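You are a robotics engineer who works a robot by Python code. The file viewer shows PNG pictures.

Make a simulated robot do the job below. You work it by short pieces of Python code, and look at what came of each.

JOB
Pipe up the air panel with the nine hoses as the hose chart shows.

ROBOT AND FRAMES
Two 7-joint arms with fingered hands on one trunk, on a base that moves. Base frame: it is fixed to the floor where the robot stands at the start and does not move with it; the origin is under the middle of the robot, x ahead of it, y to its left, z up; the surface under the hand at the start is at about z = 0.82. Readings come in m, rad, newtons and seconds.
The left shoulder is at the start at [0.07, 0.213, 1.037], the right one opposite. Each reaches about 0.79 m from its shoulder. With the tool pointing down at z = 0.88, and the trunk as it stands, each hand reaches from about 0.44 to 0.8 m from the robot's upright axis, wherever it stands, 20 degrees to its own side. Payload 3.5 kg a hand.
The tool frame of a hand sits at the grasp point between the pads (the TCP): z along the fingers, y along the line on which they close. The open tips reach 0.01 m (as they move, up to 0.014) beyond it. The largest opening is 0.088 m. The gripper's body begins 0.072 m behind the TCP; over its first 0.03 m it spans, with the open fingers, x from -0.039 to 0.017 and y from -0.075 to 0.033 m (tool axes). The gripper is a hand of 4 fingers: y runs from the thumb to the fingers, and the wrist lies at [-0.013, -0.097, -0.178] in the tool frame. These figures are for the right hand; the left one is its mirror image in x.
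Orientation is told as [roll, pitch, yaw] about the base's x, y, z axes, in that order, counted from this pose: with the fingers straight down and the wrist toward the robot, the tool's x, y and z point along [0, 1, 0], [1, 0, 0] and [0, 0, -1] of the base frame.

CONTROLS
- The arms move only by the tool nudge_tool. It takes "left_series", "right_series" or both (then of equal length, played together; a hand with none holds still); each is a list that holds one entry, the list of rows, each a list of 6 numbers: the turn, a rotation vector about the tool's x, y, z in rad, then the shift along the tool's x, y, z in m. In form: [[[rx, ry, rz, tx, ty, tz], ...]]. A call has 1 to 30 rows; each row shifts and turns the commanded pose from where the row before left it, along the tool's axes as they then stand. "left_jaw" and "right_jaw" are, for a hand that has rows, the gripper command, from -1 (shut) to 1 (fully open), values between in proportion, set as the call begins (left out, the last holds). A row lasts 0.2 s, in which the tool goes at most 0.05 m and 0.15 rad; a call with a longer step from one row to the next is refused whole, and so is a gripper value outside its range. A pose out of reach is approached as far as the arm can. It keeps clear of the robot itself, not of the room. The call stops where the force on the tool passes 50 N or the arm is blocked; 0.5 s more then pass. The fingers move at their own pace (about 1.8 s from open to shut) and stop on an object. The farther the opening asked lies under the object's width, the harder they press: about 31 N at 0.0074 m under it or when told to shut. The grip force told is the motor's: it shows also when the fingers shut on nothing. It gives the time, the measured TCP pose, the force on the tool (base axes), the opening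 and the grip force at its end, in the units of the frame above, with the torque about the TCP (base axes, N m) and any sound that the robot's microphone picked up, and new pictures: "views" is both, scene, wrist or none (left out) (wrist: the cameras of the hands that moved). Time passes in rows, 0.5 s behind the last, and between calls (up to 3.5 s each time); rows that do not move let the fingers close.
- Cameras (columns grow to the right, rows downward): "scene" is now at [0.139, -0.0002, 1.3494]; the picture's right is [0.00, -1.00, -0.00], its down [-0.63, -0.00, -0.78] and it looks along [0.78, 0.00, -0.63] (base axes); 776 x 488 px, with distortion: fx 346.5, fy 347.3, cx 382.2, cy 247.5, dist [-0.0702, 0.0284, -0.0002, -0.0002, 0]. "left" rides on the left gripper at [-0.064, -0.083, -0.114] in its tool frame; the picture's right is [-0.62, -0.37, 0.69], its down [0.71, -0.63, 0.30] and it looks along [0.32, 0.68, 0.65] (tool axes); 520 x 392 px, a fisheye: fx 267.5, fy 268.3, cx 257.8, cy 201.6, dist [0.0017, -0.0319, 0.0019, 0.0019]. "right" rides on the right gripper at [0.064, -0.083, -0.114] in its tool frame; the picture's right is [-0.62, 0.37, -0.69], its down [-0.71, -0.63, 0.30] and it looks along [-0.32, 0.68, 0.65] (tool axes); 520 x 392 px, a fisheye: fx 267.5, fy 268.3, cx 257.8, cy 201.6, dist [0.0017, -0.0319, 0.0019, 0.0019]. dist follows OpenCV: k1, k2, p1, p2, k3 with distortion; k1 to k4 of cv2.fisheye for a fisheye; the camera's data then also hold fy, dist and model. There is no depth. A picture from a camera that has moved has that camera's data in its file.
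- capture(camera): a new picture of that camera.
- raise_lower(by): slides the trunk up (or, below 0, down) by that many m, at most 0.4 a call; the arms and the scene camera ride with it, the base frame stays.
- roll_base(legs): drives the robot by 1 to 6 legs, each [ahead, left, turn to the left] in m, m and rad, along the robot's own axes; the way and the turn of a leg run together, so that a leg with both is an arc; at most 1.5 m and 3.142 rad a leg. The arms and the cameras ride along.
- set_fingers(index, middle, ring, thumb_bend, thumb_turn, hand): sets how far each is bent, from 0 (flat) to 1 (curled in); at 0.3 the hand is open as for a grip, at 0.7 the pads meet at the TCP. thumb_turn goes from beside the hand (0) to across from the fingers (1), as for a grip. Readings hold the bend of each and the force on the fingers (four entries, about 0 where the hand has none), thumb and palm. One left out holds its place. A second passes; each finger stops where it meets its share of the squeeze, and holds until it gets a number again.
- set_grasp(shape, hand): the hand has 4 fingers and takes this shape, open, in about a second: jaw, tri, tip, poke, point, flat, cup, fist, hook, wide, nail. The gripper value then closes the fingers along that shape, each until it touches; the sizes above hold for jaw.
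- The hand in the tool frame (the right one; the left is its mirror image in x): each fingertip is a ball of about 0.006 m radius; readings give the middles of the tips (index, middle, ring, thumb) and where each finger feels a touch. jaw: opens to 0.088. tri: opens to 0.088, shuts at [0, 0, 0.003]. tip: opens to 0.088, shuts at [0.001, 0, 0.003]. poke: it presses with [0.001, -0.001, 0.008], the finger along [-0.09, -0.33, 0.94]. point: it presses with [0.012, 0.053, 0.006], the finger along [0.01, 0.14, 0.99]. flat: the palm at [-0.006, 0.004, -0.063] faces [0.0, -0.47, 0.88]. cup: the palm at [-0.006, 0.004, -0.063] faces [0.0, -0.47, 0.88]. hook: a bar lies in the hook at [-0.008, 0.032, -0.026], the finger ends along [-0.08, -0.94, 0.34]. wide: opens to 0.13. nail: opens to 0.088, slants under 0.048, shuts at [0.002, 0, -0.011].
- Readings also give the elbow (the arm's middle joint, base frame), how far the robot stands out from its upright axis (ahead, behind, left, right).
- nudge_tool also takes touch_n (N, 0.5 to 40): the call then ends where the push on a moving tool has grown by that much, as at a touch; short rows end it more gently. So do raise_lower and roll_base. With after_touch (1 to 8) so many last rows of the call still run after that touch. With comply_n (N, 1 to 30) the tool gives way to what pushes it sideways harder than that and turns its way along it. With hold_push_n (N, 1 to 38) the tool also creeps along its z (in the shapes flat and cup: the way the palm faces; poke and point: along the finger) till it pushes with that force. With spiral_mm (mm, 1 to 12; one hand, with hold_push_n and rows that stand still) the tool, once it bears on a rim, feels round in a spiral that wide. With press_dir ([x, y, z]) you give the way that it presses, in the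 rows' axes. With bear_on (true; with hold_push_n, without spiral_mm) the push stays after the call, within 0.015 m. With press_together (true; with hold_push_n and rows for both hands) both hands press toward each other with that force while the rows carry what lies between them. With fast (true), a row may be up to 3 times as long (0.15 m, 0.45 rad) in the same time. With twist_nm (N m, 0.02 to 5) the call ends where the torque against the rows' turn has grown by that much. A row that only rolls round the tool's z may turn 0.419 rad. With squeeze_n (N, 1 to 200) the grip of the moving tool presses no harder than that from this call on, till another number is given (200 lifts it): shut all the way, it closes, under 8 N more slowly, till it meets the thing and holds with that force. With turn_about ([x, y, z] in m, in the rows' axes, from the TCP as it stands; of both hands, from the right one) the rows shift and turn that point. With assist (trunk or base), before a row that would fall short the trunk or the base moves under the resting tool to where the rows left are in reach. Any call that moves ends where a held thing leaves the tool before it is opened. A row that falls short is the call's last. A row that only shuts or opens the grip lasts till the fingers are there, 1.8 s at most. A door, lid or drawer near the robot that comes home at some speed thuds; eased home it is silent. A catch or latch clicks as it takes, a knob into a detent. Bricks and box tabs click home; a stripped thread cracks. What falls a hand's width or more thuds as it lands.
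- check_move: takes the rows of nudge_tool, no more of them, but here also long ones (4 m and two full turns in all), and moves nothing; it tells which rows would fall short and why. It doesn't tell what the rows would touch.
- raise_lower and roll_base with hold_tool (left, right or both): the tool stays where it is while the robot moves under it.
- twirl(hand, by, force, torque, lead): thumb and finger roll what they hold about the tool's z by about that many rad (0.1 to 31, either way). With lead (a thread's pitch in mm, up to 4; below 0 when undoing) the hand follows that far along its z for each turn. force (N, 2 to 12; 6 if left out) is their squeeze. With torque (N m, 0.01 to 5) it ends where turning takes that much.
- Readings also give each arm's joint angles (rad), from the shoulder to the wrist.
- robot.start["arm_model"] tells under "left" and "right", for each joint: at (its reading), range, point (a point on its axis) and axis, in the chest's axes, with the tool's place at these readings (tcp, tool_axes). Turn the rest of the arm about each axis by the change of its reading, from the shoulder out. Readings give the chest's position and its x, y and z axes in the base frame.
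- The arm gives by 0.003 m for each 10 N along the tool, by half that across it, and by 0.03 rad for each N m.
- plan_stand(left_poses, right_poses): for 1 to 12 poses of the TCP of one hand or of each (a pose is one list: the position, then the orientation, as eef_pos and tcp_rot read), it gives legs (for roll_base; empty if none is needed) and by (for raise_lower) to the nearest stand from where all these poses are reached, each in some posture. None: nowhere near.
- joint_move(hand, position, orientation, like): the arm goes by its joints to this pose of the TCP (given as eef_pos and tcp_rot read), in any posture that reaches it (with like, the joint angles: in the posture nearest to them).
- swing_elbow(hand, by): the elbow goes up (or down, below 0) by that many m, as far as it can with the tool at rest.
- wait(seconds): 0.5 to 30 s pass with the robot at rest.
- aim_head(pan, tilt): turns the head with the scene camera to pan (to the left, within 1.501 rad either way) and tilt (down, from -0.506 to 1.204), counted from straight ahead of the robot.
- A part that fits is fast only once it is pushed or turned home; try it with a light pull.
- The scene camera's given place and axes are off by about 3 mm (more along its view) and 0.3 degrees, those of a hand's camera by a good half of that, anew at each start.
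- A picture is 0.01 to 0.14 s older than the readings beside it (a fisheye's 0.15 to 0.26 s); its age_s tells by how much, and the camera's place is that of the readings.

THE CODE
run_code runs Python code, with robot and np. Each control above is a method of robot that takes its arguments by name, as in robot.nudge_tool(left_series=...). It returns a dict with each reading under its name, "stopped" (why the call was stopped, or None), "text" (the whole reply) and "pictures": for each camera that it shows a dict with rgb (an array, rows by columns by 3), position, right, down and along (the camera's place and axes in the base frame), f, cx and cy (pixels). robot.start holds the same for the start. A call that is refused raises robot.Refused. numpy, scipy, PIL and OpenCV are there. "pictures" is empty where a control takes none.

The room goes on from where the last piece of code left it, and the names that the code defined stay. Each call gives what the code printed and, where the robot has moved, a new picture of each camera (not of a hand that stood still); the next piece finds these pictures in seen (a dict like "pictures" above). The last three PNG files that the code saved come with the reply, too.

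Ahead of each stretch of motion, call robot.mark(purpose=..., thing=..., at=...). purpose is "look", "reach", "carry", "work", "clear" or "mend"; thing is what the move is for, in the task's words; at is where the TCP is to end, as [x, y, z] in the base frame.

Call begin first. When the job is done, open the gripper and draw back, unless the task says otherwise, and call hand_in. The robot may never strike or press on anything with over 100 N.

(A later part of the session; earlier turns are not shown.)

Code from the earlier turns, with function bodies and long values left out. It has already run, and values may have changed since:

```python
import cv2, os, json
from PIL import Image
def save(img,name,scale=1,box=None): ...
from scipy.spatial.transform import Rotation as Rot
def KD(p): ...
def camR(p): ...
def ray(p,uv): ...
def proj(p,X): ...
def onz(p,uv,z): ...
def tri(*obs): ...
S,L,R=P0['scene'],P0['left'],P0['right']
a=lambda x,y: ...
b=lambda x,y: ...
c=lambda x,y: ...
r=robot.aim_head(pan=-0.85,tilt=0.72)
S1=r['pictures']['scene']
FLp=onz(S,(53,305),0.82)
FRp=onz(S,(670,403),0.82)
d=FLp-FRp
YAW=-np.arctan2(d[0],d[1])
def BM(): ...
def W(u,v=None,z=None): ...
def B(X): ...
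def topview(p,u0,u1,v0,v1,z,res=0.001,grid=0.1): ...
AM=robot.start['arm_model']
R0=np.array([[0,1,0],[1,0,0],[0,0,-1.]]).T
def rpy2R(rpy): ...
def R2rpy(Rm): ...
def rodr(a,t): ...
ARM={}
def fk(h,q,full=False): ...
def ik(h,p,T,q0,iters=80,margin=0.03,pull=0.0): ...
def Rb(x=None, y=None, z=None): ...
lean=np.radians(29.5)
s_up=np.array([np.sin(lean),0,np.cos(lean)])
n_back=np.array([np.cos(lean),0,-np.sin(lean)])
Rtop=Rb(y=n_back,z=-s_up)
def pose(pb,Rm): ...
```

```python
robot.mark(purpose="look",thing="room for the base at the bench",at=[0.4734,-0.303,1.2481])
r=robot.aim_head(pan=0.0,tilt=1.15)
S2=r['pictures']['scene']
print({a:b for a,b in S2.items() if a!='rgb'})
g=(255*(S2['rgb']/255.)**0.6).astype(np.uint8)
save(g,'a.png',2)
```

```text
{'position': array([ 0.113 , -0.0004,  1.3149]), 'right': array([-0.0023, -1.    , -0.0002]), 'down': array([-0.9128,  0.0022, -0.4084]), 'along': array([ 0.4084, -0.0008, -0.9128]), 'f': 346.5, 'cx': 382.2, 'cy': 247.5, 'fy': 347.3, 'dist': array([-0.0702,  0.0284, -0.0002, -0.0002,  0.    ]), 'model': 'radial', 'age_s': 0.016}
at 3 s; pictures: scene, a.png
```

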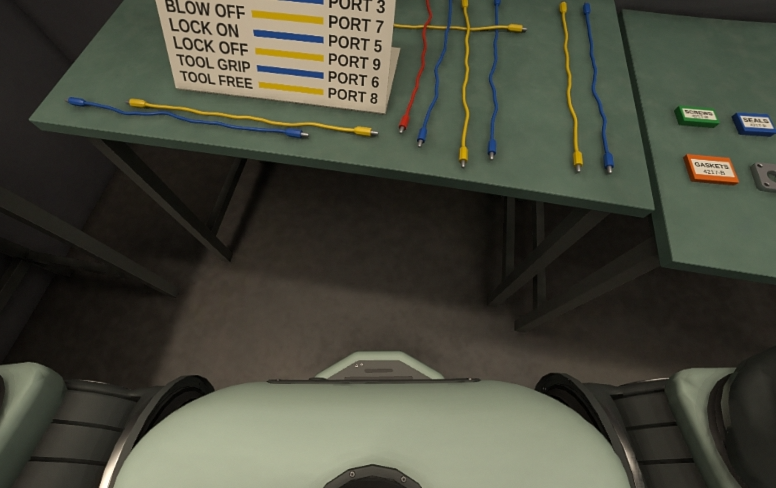

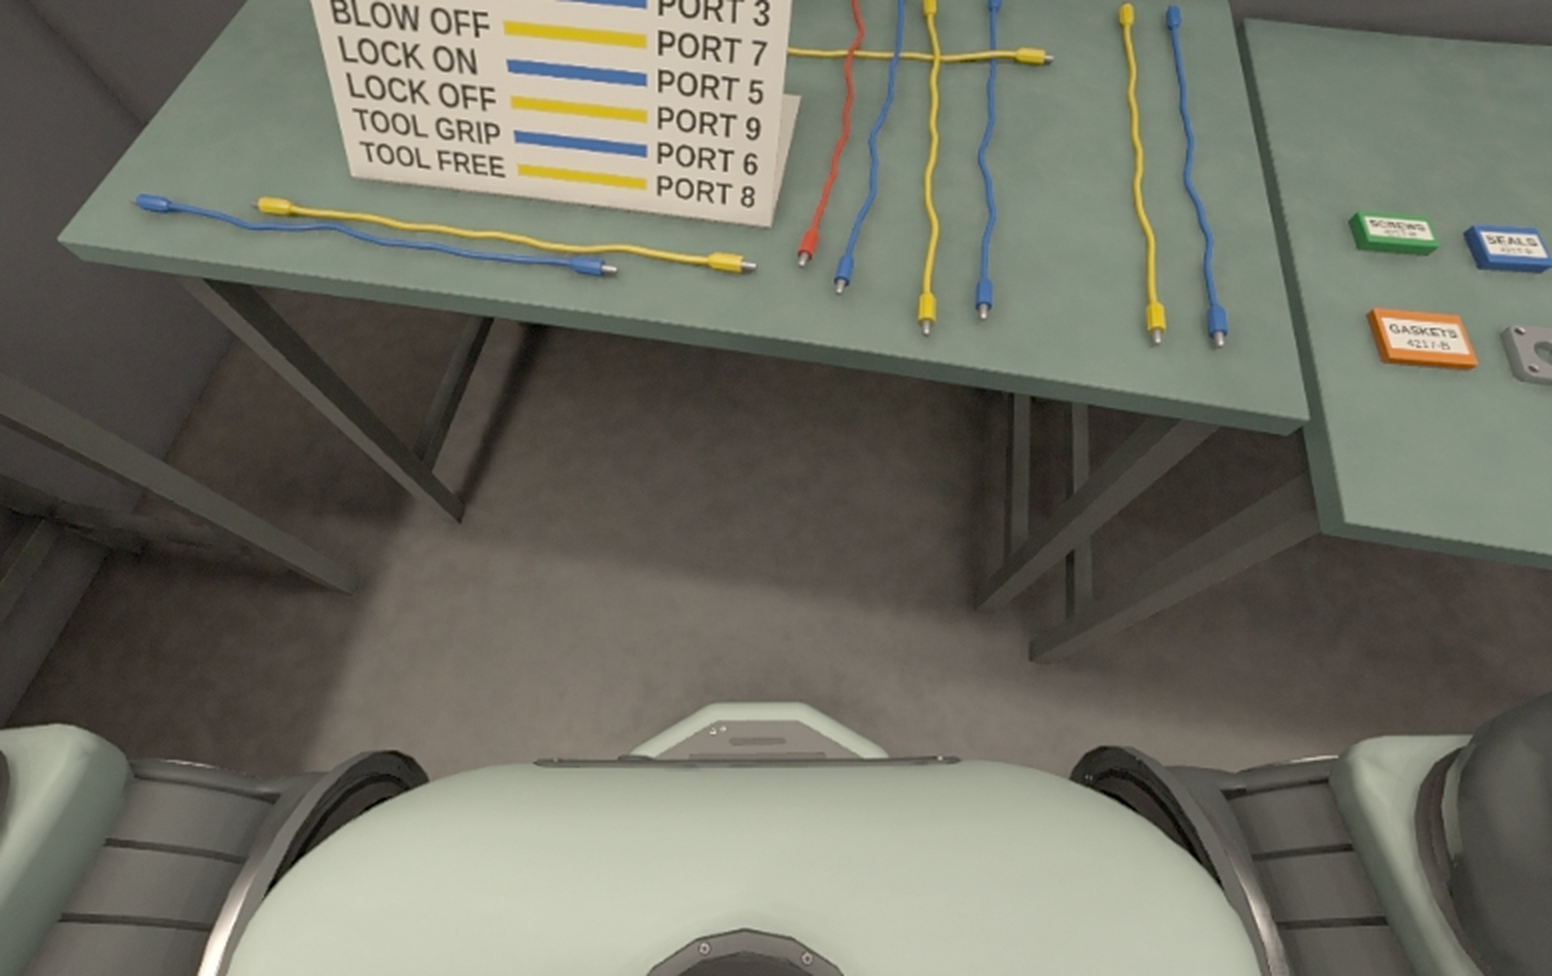

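```python
for n,uv in dict(benchL=(230,260),benchR=(489,304),tab2=(516,329),shelf=(176,296),wall=(66,253),wall2=(115,180)).items(): print(n,B(onz(S2,uv,0.0)))
for z in (0.15,0.2,0.25,0.3): print(onz(S2,(355,351),z),onz(S2,(403,351),z),onz(S2,(443,378),z))
print(B(onz(S2,(672,261),0.82)),B(onz(S2,(654,209),0.82)),B(onz(S2,(30,119),0.82)))
# triangulate a few table points between the views
print(B(tri((S2,(654,209)),(S,(670,403)),(R,c(540,1420)))[0]) if 0 else '')
save(topview(S2,0.3,1.1,-0.7,0.9,0.825),'a.png')
```

```text
benchL [0.5259 0.7326 0.    ]
benchR [ 0.5252 -0.3312  0.    ]
tab2 [ 0.4445 -0.4394  0.    ]
shelf [0.3393 0.8969 0.    ]
wall [0.4301 1.4554 0.    ]
wall2 [0.8158 1.4264 0.    ]
[0.2646 0.0884 0.15  ] [ 0.2643 -0.0685  0.15  ] [ 0.1794 -0.194   0.15  ]
[0.2581 0.0845 0.2   ] [ 0.2578 -0.0656  0.2   ] [ 0.1766 -0.1857  0.2   ]
[0.2516 0.0807 0.25  ] [ 0.2513 -0.0627  0.25  ] [ 0.1737 -0.1774  0.25  ]
[0.2451 0.0769 0.3   ] [ 0.2448 -0.0598  0.3   ] [ 0.1709 -0.1691  0.3   ]
[ 0.3861 -0.402   0.82  ] [ 0.4804 -0.3872  0.82  ] [0.4824 0.7913 0.82  ]
at 3 s; pictures: a.png
```

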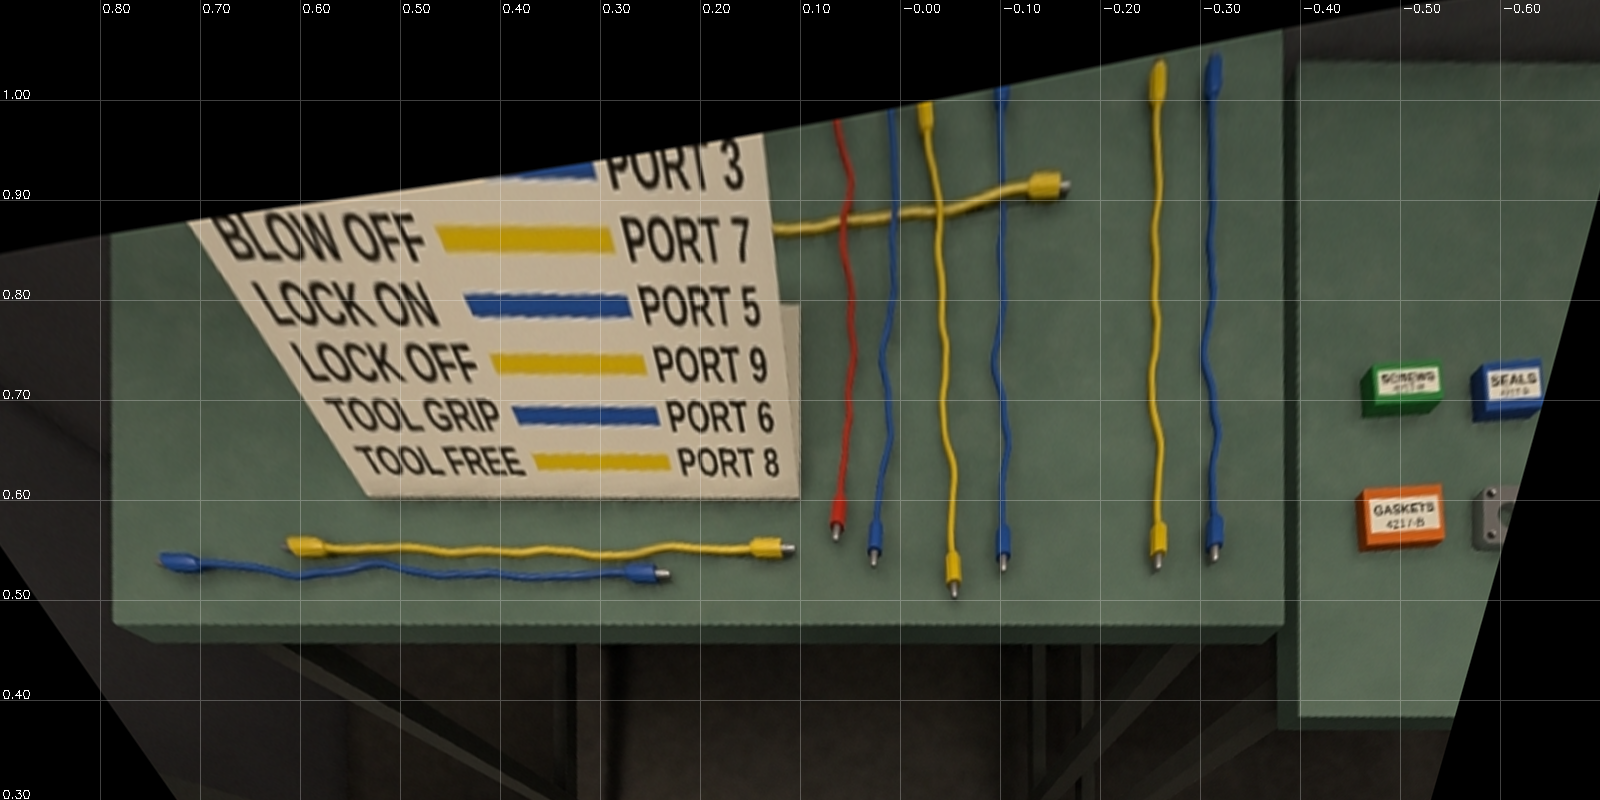

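```python
ST={}
def upd(r):
    for k,v in r.items():
        if k not in('pictures','text'): ST[k]=v
    ST['text']=r.get('text'); return r
upd(r)
def cur(h): return np.array(ST[h+'_eef_pos'],float),rpy2R(ST[h+'_tcp_rot'])
def chest_now(): return np.array(ST['chest position'],float),np.array(ST['chest axes'],float).T
def chest_at(u,v,hd,z): return W(u,v,z),Rot.from_euler('z',YAW+np.radians(hd)).as_matrix()
def ikw(h,p,Rm,chest=None,q0=None,**k):
    cp,cR=chest or chest_now()
    q0=ST[h+'_joint angles'] if q0 is None else q0
    q,e=ik(h,cR.T@(p-cp),cR.T@Rm,q0,**k)
    pts=fk(h,q,True)[2]
    return q,e,B(cp+cR@pts[3])
def status(*hs):
    x,y,hd=ST['robot x, y, heading']
    print('t',ST['time'],'stopped',ST['stopped'],'| base',B([x,y,0])[:2],'hd %.1f'%np.degrees(hd-YAW),'chest z',ST['chest position'][2])
    for h in hs:
        p,Rm=cur(h)
        print(' ',h,'p',B(p),'F',np.round(B(ST[h+'_contact_force']),1),'T',np.round(B(ST[h+'_wrist_torque']),2),'w',ST[h+'_width'],'g',ST[h+'_grip_force'],'ff',ST[h+'_finger forces'],'\n    q',ST[h+'_joint angles'],'elbow',B(ST[h+'_elbow']))
    for l in (ST.get('text') or '').split('\n'):
        k=l.split(':')[0]
        if not(k.startswith(('left_','right_')) or k in('time','trunk travel left (down, up)','robot x, y, heading','stands out','chest position','chest axes','head pan, tilt')): print('  >>',l)
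def slerp(Ra,Rb_,t): return Ra@Rot.from_rotvec(t*Rot.from_matrix(Ra.T@Rb_).as_rotvec()).as_matrix()
def ang(Ra,Rb_): return np.linalg.norm(Rot.from_matrix(Ra.T@Rb_).as_rotvec())
def path(wps,step=0.04,astep=0.13,blend=0.04,n=None,ease=True):
    # wps: [(p,R),...] incl. start; corners rounded; gives list of poses (without the start)
    L=[max(np.linalg.norm(b[0]-a[0])/step,ang(a[1],b[1])/astep,1e-6) for a,b in zip(wps[:-1],wps[1:])]
    cs=np.r_[0,np.cumsum(L)]
    def lin(s):
        i=min(max(np.searchsorted(cs,s,side='right')-1,0),len(L)-1);t=(s-cs[i])/L[i]
        return wps[i][0]+(wps[i+1][0]-wps[i][0])*t,slerp(wps[i][1],wps[i+1][1],t)
    def at(s):
        for i in range(1,len(L)):
            w=min(blend/step,L[i-1]/2,L[i]/2)
            if abs(s-cs[i])<w:
                t=(s-cs[i]+w)/(2*w);A=lin(cs[i]-w);C=lin(cs[i]+w);Bm=wps[i]
                return (1-t)**2*A[0]+2*t*(1-t)*Bm[0]+t*t*C[0],slerp(slerp(A[1],Bm[1],t),slerp(Bm[1],C[1],t),t)
        return lin(s)
    if n is None: n=int(np.ceil(cs[-1]+(1.6 if ease else 0)))
    w=np.ones(n)
    if ease and n>=3: w[0]=0.5;w[-1]=0.3;w[-2]=min(w[-2],0.7) if n>3 else w[-2]
    ss=np.cumsum(w)/w.sum()*cs[-1]
    return [at(min(s,cs[-1])) for s in ss]
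def torows(start,poses):
    rows=[];p,Rm=start
    for q,Q in poses:
        rows.append([float(x) for x in np.r_[Rot.from_matrix(Rm.T@Q).as_rotvec(),Rm.T@(q-p)]]);p,Rm=q,Q
    return rows
def check(h,wps,**k):
    s=cur(h);rows=torows(s,path([s]+list(wps),**k))
    while len(rows)>30:
        k['step']=k.get('step',0.04)*1.3;k['astep']=k.get('astep',0.13)*1.3;rows=torows(s,path([s]+list(wps),**k))
    t=robot.check_move(**{h+'_series':[rows]})['text'];print('check',h,len(rows),t);return t
def go(h,wps,jaw=None,views=None,hold=0,pk={},**kw):
    s=cur(h);rows=torows(s,path([s]+list(wps),**pk))+[[0.]*6]*hold
    for i in range(0,len(rows),30):
        a={h+'_series':[rows[i:i+30]]}
        if jaw is not None and i==0: a[h+'_jaw']=jaw
        if views and i+30>=len(rows): a['views']=views
        r=upd(robot.nudge_tool(**a,**kw))
        if r['stopped']: print('STOPPED',r['stopped']);break
    return r
def base_to(u,v,hd,via=(),**kw):
    x,y,h0=ST['robot x, y, heading'];legs=[]
    for (uu,vv,hh) in list(via)+[(u,v,hd)]:
        t=W(uu,vv,0);h1=YAW+np.radians(hh);dh=h1-h0
        d=Rot.from_euler('z',-h0).apply([t[0]-x,t[1]-y,0])[:2]
        if abs(dh)>1e-4:
            V=np.array([[np.sin(dh),-(1-np.cos(dh))],[1-np.cos(dh),np.sin(dh)]])/dh;d=np.linalg.solve(V,d)
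        legs.append([float(d[0]),float(d[1]),float(dh)]);x,y,h0=t[0],t[1],h1
    return upd(robot.roll_base(legs=legs,**kw))
def mark(p,t,at): robot.mark(purpose=p,thing=t,at=[float(x) for x in at])
for pb,ch in [((0.737,0.305,1.069),(0.18,0.40,0,1.16)),((0.737,0.305,1.069),(0.13,0.40,0,1.16)),((0.737,0.305,1.12),(0.13,0.40,0,1.16)),((0.907,-0.61,1.069),(0.13,-0.5,45,1.16)),((0.907,-0.61,1.11),(0.13,-0.5,45,1.16)),((0.907,-0.61,1.11),(0.13,-0.5,45,1.22)),((0.907,-0.61,1.11),(0.14,-0.53,55,1.22))]:
    print(pb,ch,ikw('right',W(pb),Rtop,chest_at(*ch),iters=200))
```

```text
(0.737, 0.305, 1.069) (0.18, 0.4, 0, 1.16) (array([ 2.2844, -0.3239, -0.4293,  1.0226, -1.0193, -0.9334,  0.9307]), np.float64(7.855781567943822e-05), array([0.4787, 0.2698, 1.3267]))
(0.737, 0.305, 1.069) (0.13, 0.4, 0, 1.16) (array([ 2.0362, -0.1377, -0.1595,  0.5226, -0.8304, -1.3036,  0.8894]), np.float64(0.00014803970190741325), array([0.4718, 0.2232, 1.267 ]))
(0.737, 0.305, 1.12) (0.13, 0.4, 0, 1.16) (array([ 2.0366, -0.1043,  0.0126,  0.3636, -0.6741, -1.5343,  0.7764]), np.float64(0.00016249343303762916), array([0.4724, 0.2184, 1.267 ]))
(0.907, -0.61, 1.069) (0.13, -0.5, 45, 1.16) (array([ 1.9759,  0.7772, -0.2894,  0.1959,  0.001 , -1.5277, -0.0346]), np.float64(0.0008207019707197927), array([ 0.6192, -0.6127,  1.216 ]))
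(0.907, -0.61, 1.11) (0.13, -0.5, 45, 1.16) (array([ 2.0483,  0.7607, -0.3399,  0.1669, -0.0006, -1.5891, -0.0317]), np.float64(0.007323971408329191), array([ 0.6157, -0.6127,  1.2318]))
(0.907, -0.61, 1.11) (0.13, -0.5, 45, 1.22) (array([ 1.9728,  0.808 , -0.3168,  0.2373, -0.2629, -1.4746,  0.1953]), np.float64(0.0001461271238821976), array([ 0.6193, -0.622 ,  1.2728]))
(0.907, -0.61, 1.11) (0.14, -0.53, 55, 1.22) (array([ 2.3347,  0.8729, -0.8524,  0.5943, -0.7101, -1.2395,  0.544 ]), np.float64(7.765194906497551e-05), array([ 0.6286, -0.6216,  1.3266]))
at 3 s; pictures: none, as the robot has not moved
```

```python
mark("reach","hose chart",W(0.737,0.305,1.069))
upd(robot.raise_lower(by=0.16))
r=base_to(0.18,0.38,0)
r=upd(robot.aim_head(pan=0.0,tilt=0.85))
S3=r['pictures']['scene'];status('left','right')
L3=robot.capture(camera='left')['pictures']['left'];R3=robot.capture(camera='right')['pictures']['right']
save(S3['rgb'],'a.png',2)
save(L3['rgb'],'b.png',2);save(R3['rgb'],'c.png',2)
```

```text
t 10.0 stopped None | base [0.1835 0.3774] hd -0.6 chest z 1.1958
  left p [0.7014 0.5888 1.3794] F [ 0.2 -0.5  0. ] T [0.02 0.01 0.01] w 0.0875 g 0.0 ff [0.0, 0.0, 0.0, 0.0, 0.0, 0.0] 
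    q [2.864, 0.229, 0.6, 1.089, 1.164, -0.909, -0.838] elbow [0.3584 0.6387 1.4677]
  right p [0.6513 0.0652 1.4081] F [-0.9 -0.2  0.4] T [ 0.    0.03 -0.01] w 0.0874 g 0.0 ff [0.0, 0.0, 0.1, 0.0, 0.1, 0.0] 
    q [2.941, 0.03, -0.677, 1.035, -1.206, -1.063, 0.651] elbow [0.3305 0.132  1.4799]
at 10 s; pictures: scene, right, left, a.png, b.png, c.png
```

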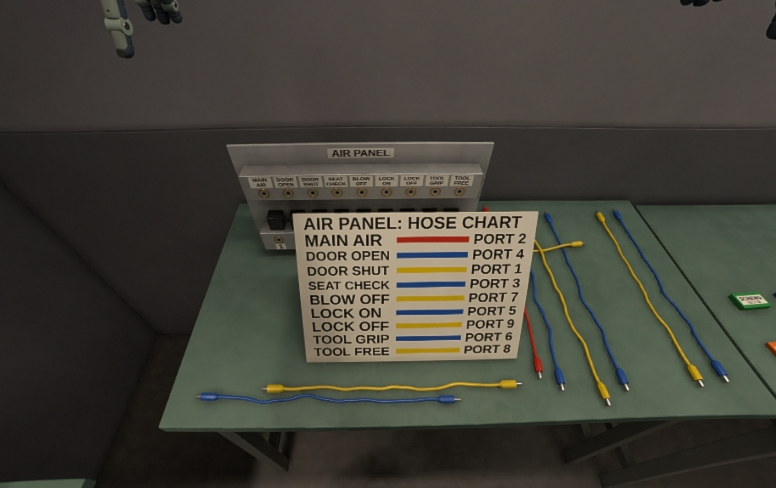

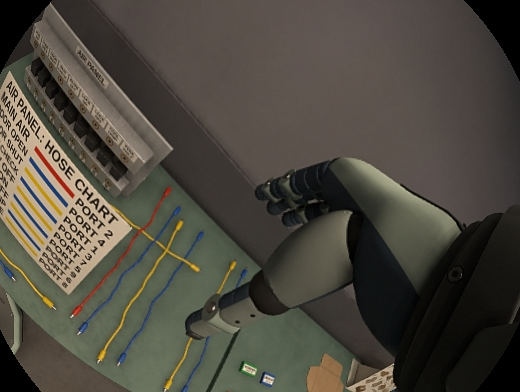

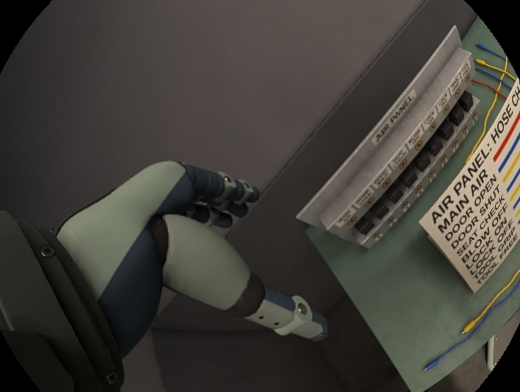

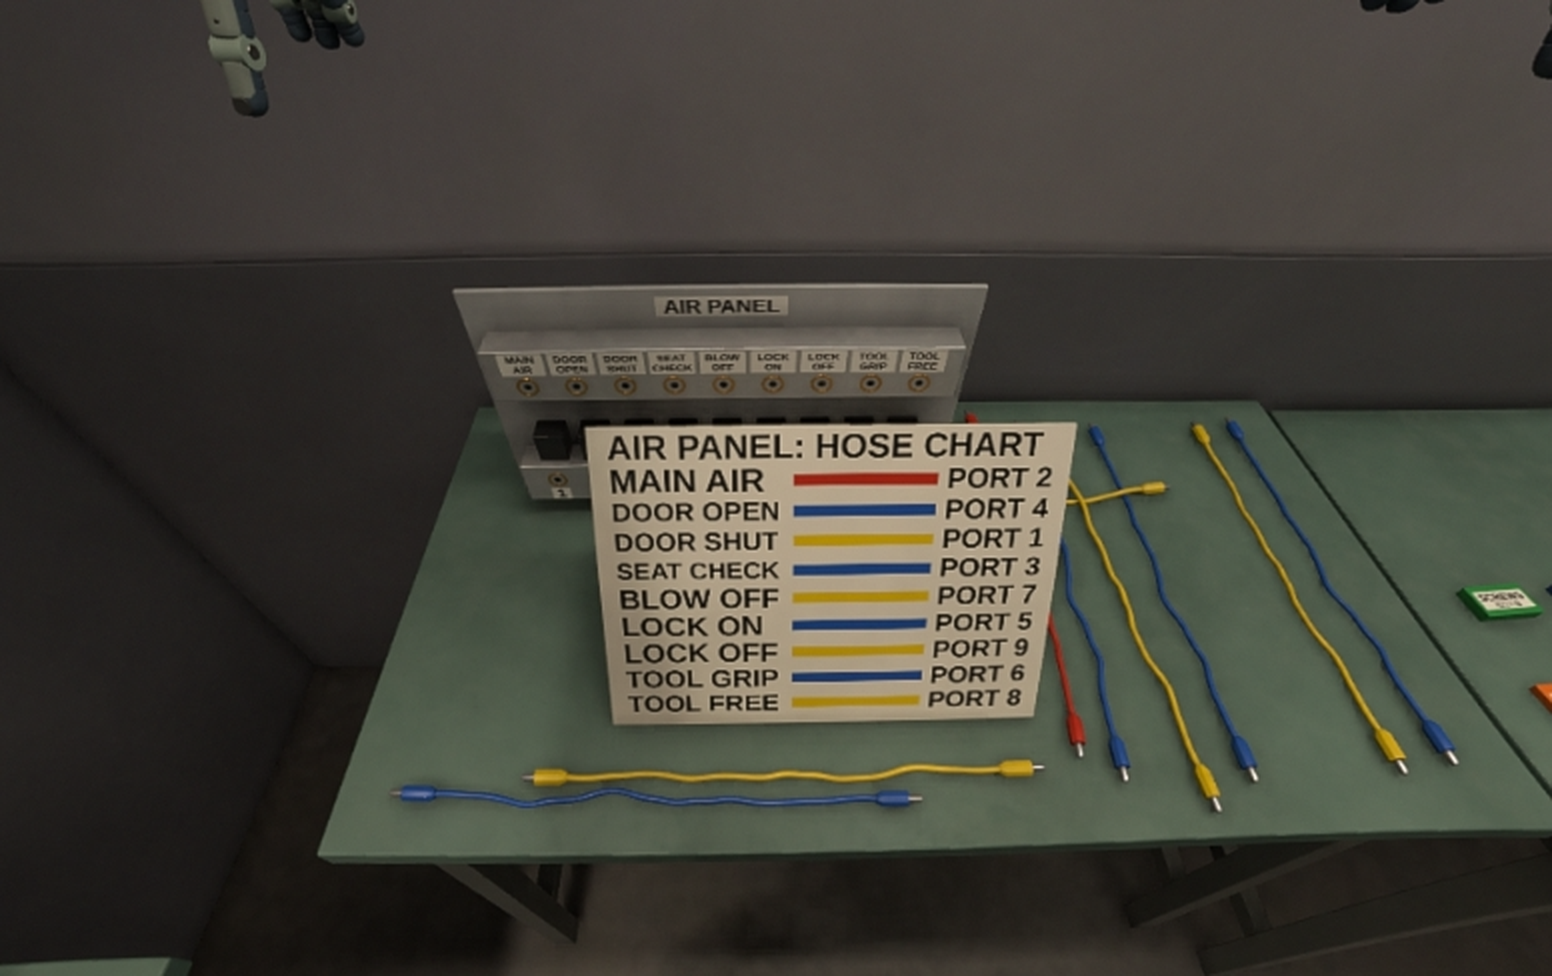

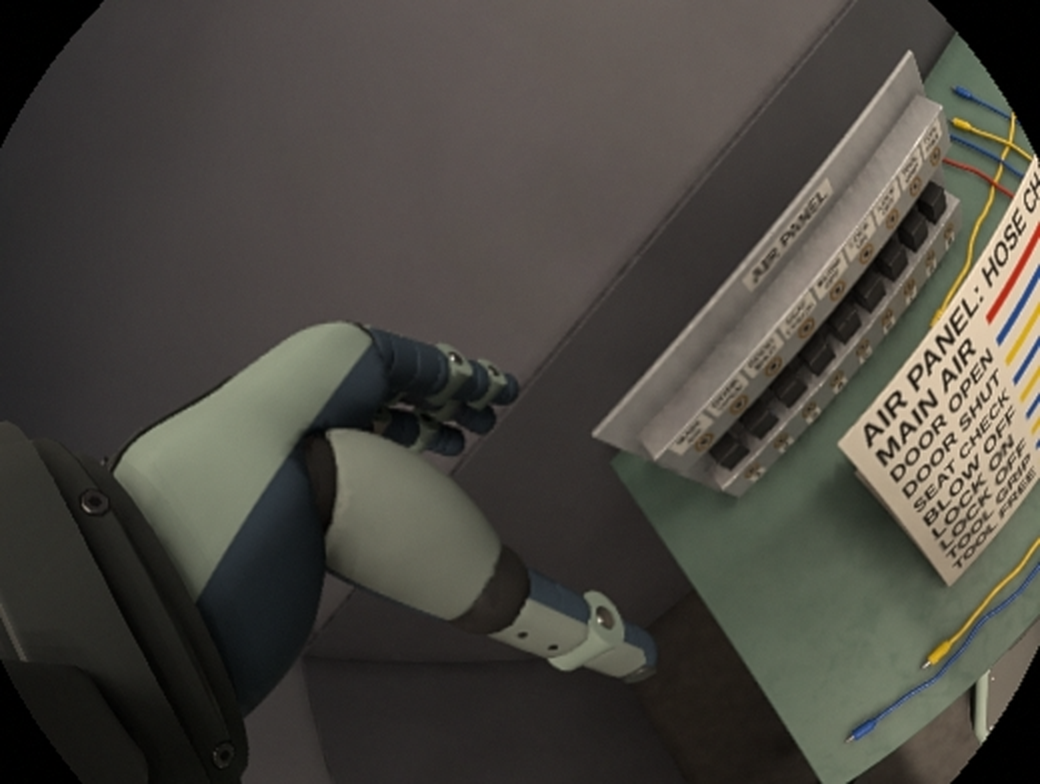

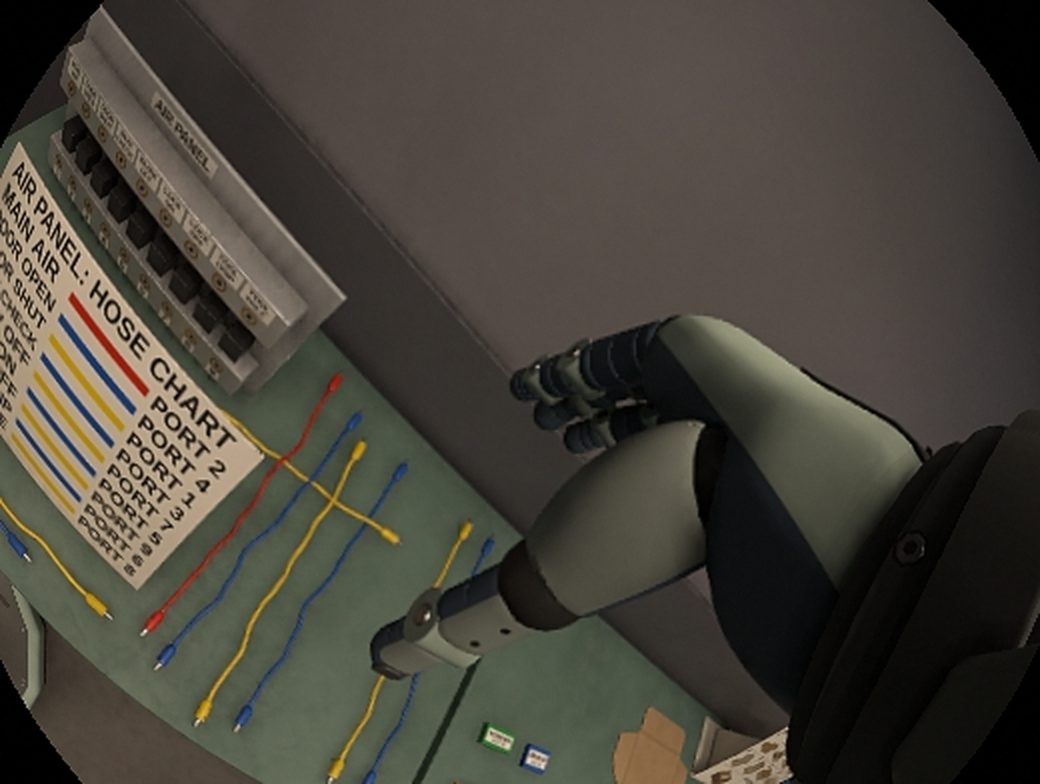

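```python
mark("look","free place for the hose chart",cur('right')[0])
r=upd(robot.aim_head(pan=1.45,tilt=0.85))
S4=r['pictures']['scene']
save(S4['rgb'],'a.png',2)
save(topview(S4,-0.8,0.8,0.5,1.9,0.82,res=0.002),'b.png',1.5)
```

```text
at 12 s; pictures: scene, a.png, b.png
```

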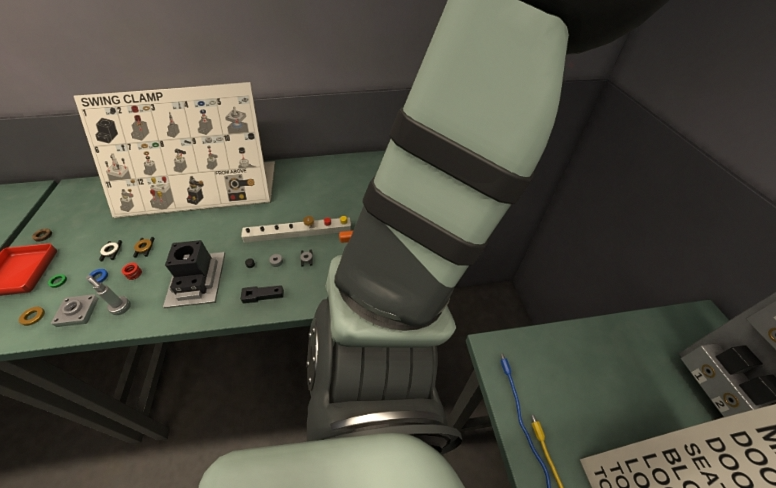

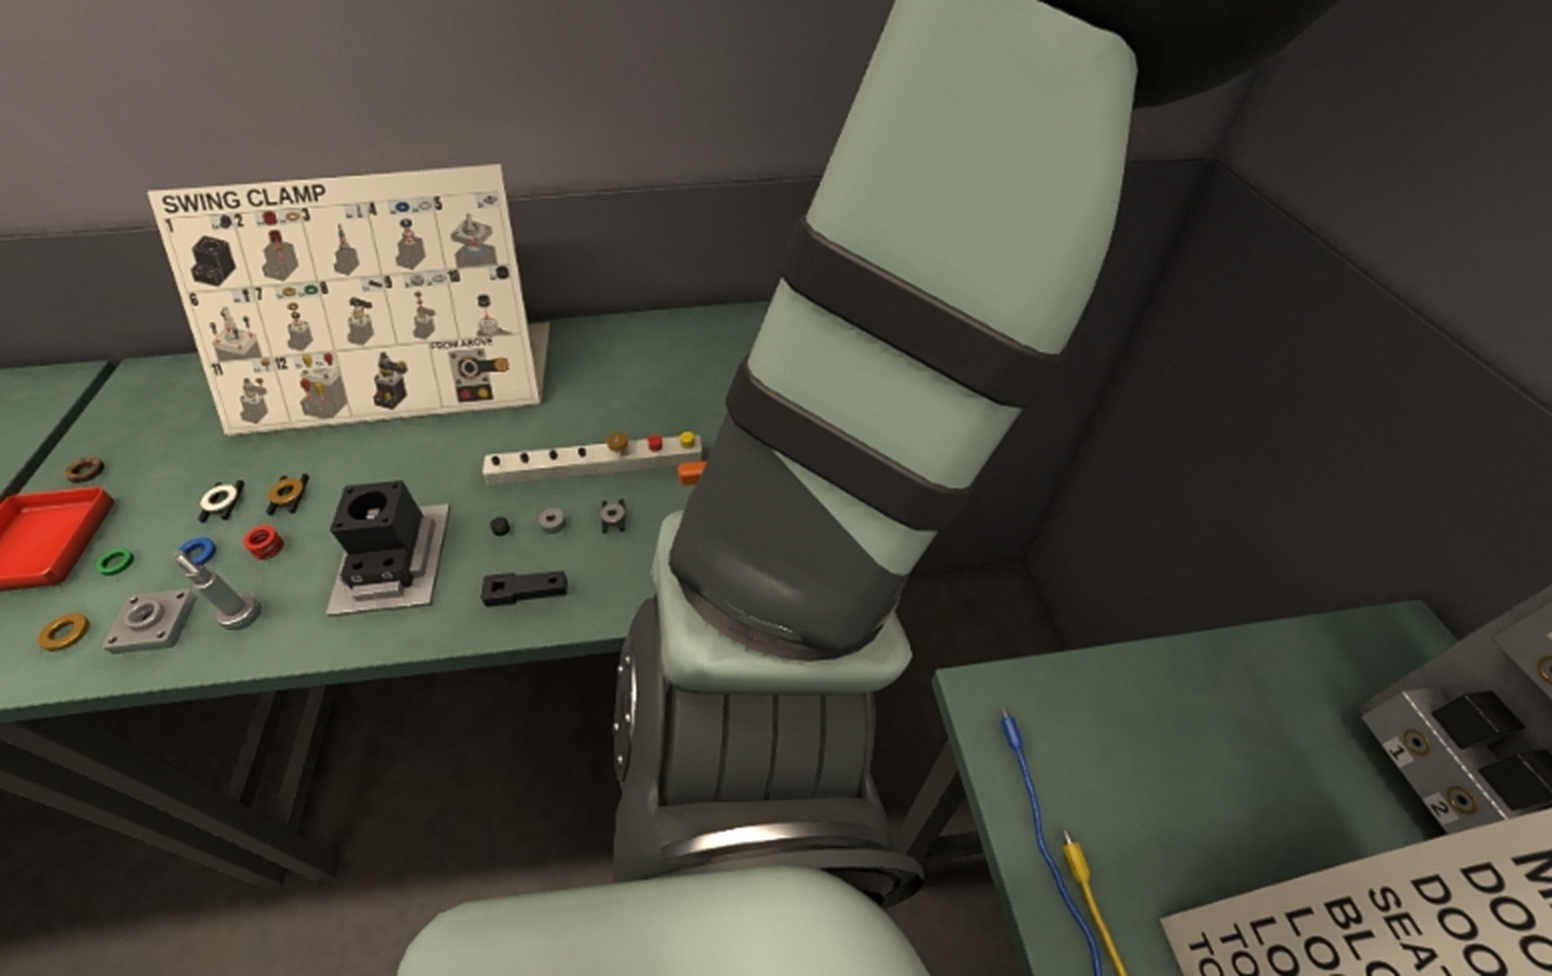

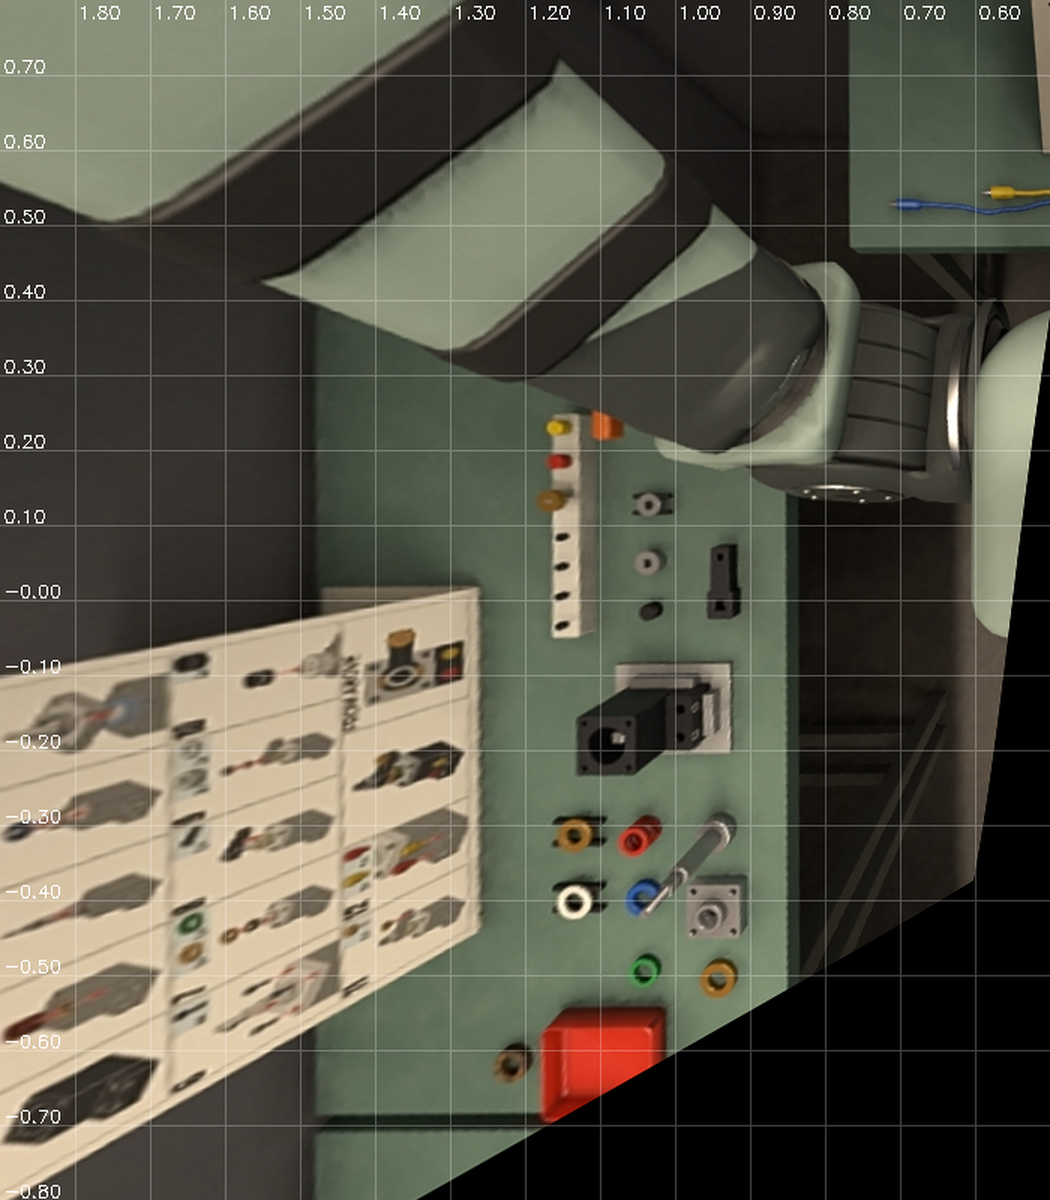

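```python
h2=lambda x,y:((x+.5)/2-.5,(y+.5)/2-.5)
def T(n,*o):
    X,e=tri(*o);print(n,B(X),[tuple(x) for x in np.array(e).tolist()]);return B(X)
T('TR',(S3,h2(1077,423)),(R3,h2(263,455)),(S,a(1083,235)),(L,b(675,80)),(R,c(606,137)))
T('TL',(S3,h2(585,426)),(L3,h2(839,441)),(R3,h2(19,144)),(S,a(466,195)))
T('BL',(S3,h2(613,724)),(L3,h2(950,585)),(S,a(466,625)),(L,b(477,834)),(S4,h2(1161,915)))
T('BR',(S3,h2(1033,716)),(R3,h2(138,588)),(S,a(1038,704)),(L,b(945,484)),(R,c(212,553)))
T('U9',(S3,h2(919,383)),(R3,h2(249,314)),(L3,h2(936,157)),(L,b(496,187)),(R,c(637,68)))
T('U1',(S3,h2(528,386)),(L3,h2(704,440)),(R3,h2(72,88)))
T('L1',(S3,h2(557,479)),(L3,h2(757,470)),(S4,h2(1415,741)))
T('L9',(R3,h2(215,366)),(L3,h2(951,234)),(R,c(530,224)))
```

```text
TR [0.7464 0.0944 1.0866] [(0.2, 1.3), (0.2, -0.1), (2.1, 1.2), (-1.8, -0.1), (-0.0, -1.7)]
TL [0.7441 0.5136 1.0904] [(3.4, 1.2), (-1.1, 3.5), (-1.6, -3.3), (4.4, 0.2)]
BL [0.5945 0.5135 0.8297] [(3.4, -0.2), (-0.5, 2.6), (3.9, -0.8), (-2.1, 1.9), (-0.7, -1.5)]
BR [0.5981 0.0946 0.8239] [(0.2, -0.5), (-0.5, -0.4), (2.5, -0.1), (-0.8, 0.9), (-0.8, -0.1)]
U9 [0.8672 0.2011 1.0297] [(1.7, 1.6), (-0.1, 0.3), (-1.0, -0.3), (-0.9, 0.5), (0.4, -0.6)]
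U1 [0.8666 0.6011 1.0328] [(4.0, 1.2), (-1.7, 1.4), (-0.4, -1.4)]
L1 [0.8506 0.5966 0.9098] [(3.2, 0.5), (-0.9, 2.7), (2.1, -1.4)]
L9 [0.8621 0.2004 0.8893] [(-0.4, 0.3), (-0.4, -0.5), (-0.1, 0.1)]
at 12 s; pictures: none, as the robot has not moved
```

```python
CH_G=np.array([0.736,0.304,1.067])
mark("reach","hose chart",W(CH_G))
upd(robot.aim_head(pan=-0.1,tilt=0.85))
pre=CH_G+0.055*s_up
wps=[(W(CH_G+0.13*s_up+[-0.03,0,0]),Rtop),(W(pre),Rtop)]
check('right',wps+[(W(CH_G),Rtop)])
```

```text
check right 14 right hand would fall short: row 13 (row 13: the arm would meet the robot's body; short by 0.016 m and 0.0 rad; another posture of the arm reaches the last pose; with assist the robot looks for a place from which the rows are in reach)
right fingertips at the last pose, as now bent (base frame): [[0.819, 0.168, 1.042], [0.817, 0.154, 1.041], [0.816, 0.14, 1.043], [0.734, 0.178, 1.092]]
at 14 s; pictures: scene
```

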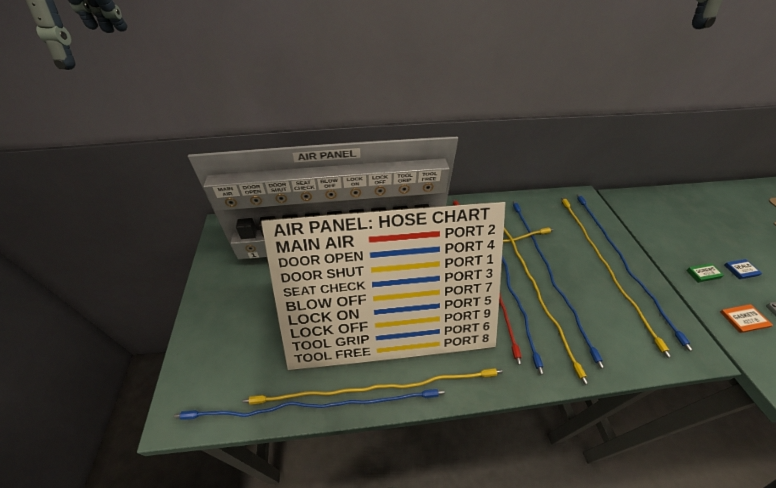

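```python
r=base_to(0.15,0.40,20)
status('right')
check('right',wps+[(W(CH_G),Rtop)])
```

```text
t 16.1 stopped None | base [0.1506 0.3941] hd 19.8 chest z 1.1958
  right p [0.6954 0.2706 1.4092] F [-0.6  0.3 -0.7] T [0.03 0.02 0.02] w 0.0874 g 0.0 ff [0.1, 0.0, 0.1, 0.0, 0.1, 0.0] 
    q [2.941, 0.03, -0.677, 1.035, -1.206, -1.063, 0.651] elbow [0.3684 0.22   1.4777]
check right 11 every row is in reach
right fingertips at the last pose, as now bent (base frame): [[0.819, 0.168, 1.041], [0.817, 0.154, 1.04], [0.816, 0.14, 1.042], [0.734, 0.178, 1.091]]
at 16 s; pictures: scene, right, left
```

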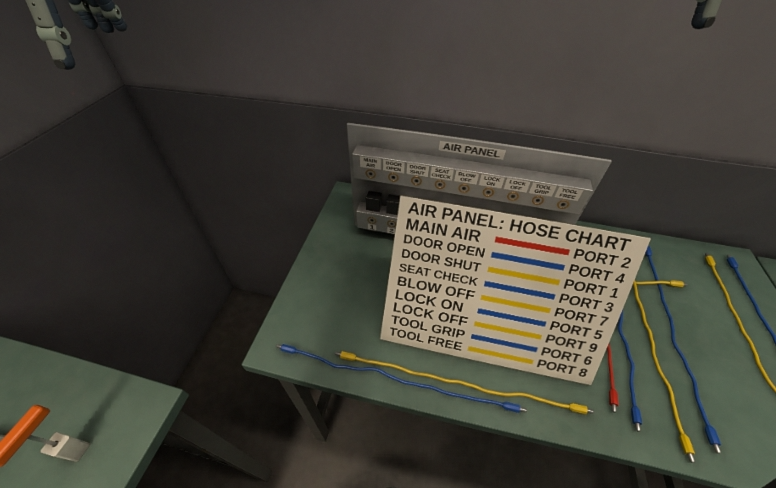

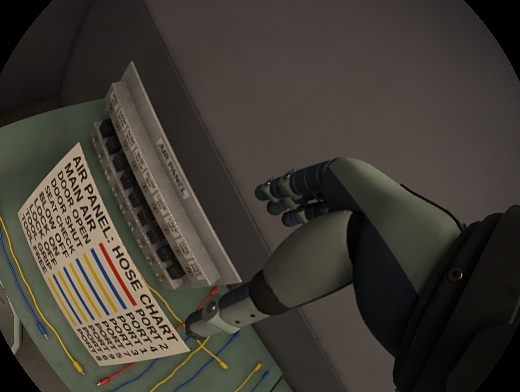

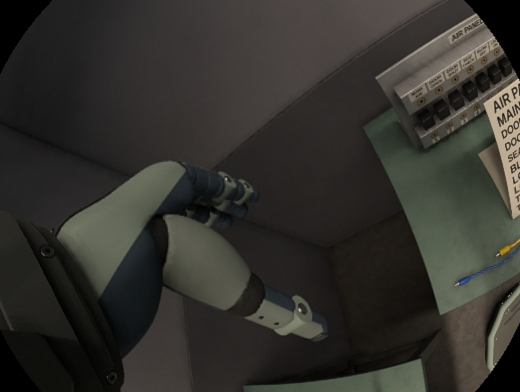

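```python
PICS={'S':S,'L':L,'R':R,'S1':S1,'S2':S2,'S3':S3,'L3':L3,'R3':R3,'S4':S4,'S5':seen['scene'],'R5':seen['right'],'L5':seen['left']}
r=go('right',wps,jaw=0.0,views='both')
status('right');print(W(pre),R2rpy(Rtop),ST['right_eef_pos'],ST['right_tcp_rot'])
PICS['R6']=r['pictures']['right'];PICS['S6']=r['pictures']['scene']
def draw(p,pts,name,scale=2,box=None,lines=(),gamma=1.0):
    img=p['rgb']
    if gamma!=1: img=(255*(img/255.)**gamma).astype(np.uint8)
    x0,y0,x1,y1=box or (0,0,img.shape[1],img.shape[0])
    x0=max(x0,0);y0=max(y0,0)
    im=cv2.resize(img[y0:y1,x0:x1],None,fx=scale,fy=scale,interpolation=cv2.INTER_CUBIC)
    f=lambda X:tuple(np.round(((proj(p,X)-[x0,y0]+.5)*scale-.5)*16).astype(int).tolist())
    for X in pts: cv2.circle(im,f(np.array(X)),40,(255,0,255),-1,cv2.LINE_AA,4)
    for A,C in lines:
        q=[f(np.array(A)+(np.array(C)-A)*t) for t in np.linspace(0,1,12)]
        for i in range(11): cv2.line(im,q[i],q[i+1],(0,255,255),1,cv2.LINE_AA,4)
    if name: Image.fromarray(im).save(name)
    return im
draw(PICS['R6'],[W(CH_G)],'a.png',lines=[(W(0.7455,0.094,1.087),W(0.7455,0.513,1.087))])
```

```text
t 19.3 stopped None | base [0.1506 0.3941] hd 19.8 chest z 1.196
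  right p [0.7625 0.3059 1.1128] F [ 0.2 -0.3  0. ] T [-0.01 -0.    0.03] w 0.0446 g 0.0 ff [0.0, 0.0, 0.0, 0.1, 0.0, 0.0] 
    q [2.344, -0.072, -0.689, 1.206, -0.955, -0.901, 0.768] elbow [0.4987 0.3009 1.3858]
  >> right joints allow a turn about the tool's z of: [1.396, -1.396]
[0.8045 0.1656 1.1149] [-0.      0.5149 -0.1761] [0.8043, 0.1676, 1.1128] [0.0, 0.516, -0.175]
at 19 s; pictures: scene, right, a.png
```

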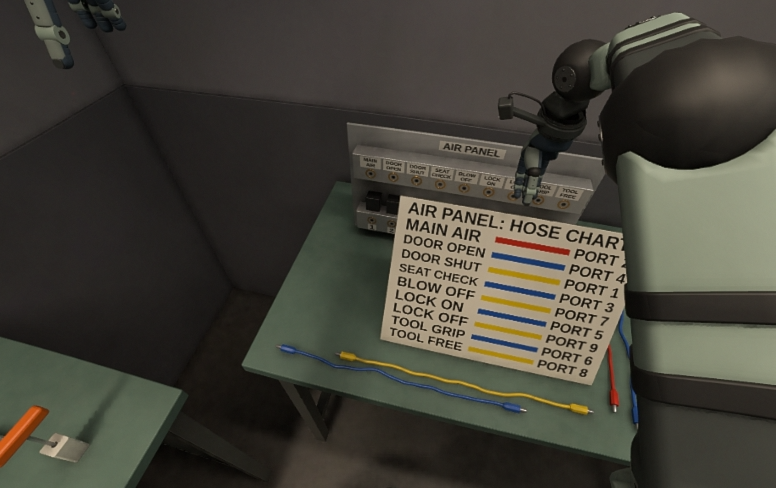

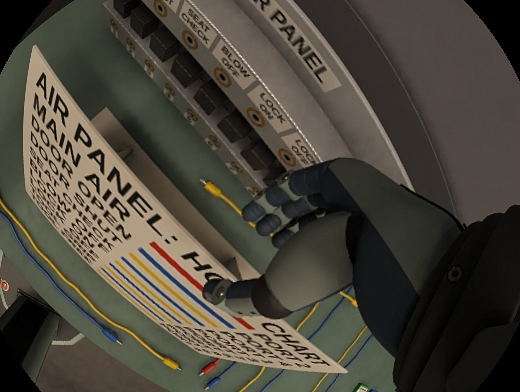

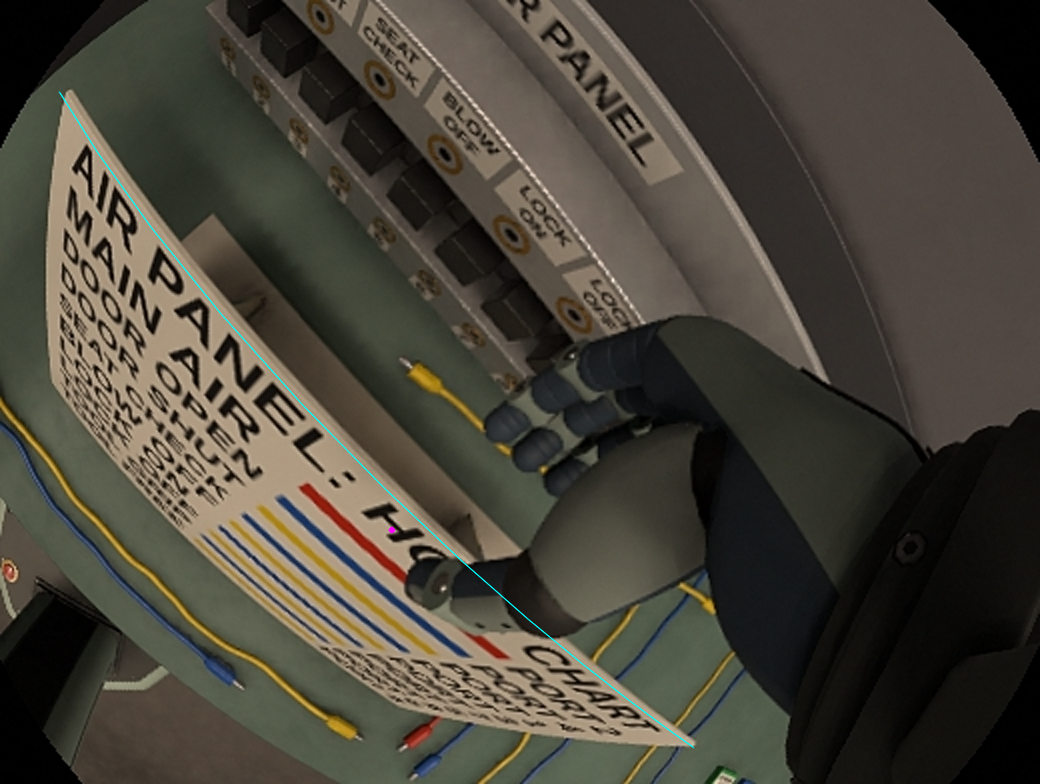

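```python
CH_G=np.array([0.7355,0.304,1.064])
r=go('right',[(W(CH_G),Rtop)],pk=dict(step=0.02),touch_n=6)
status('right')
r=upd(robot.nudge_tool(right_series=[[[0.]*6]],right_jaw=-1,views='wrist'))
status('right');print(ST['right_fingertips'])
```

```text
t 21.9 stopped None | base [0.1506 0.3941] hd 19.8 chest z 1.196
  right p [0.7353 0.3031 1.0664] F [0.6 0.3 0. ] T [0.01 0.05 0.03] w 0.0446 g 0.1 ff [0.1, 0.0, 0.0, 0.0, 0.0, 0.0] 
    q [2.32, -0.197, -0.763, 1.459, -0.918, -0.689, 0.656] elbow [0.4893 0.3345 1.3783]
  >> right joints allow a turn about the tool's z of: [1.745, -1.047]
t 24.4 stopped None | base [0.1506 0.3941] hd 19.8 chest z 1.1959
  right p [0.7353 0.3033 1.0657] F [-0.3 -0.6  0.5] T [ 0.01  0.   -0.04] w 0.0002 g 31.3 ff [14.7, 5.2, 1.3, 0.1, 20.2, 0.0] 
    q [2.318, -0.199, -0.763, 1.461, -0.916, -0.686, 0.656] elbow [0.4893 0.3345 1.3783]
  >> right joints allow a turn about the tool's z of: [1.745, -1.047]
[[0.0056, 0.0026, 0.0041], [-0.0088, 0.0036, 0.0014], [-0.0234, 0.005, -0.001], [0.0006, -0.0052, 0.002]]
at 24 s; pictures: scene, right
```

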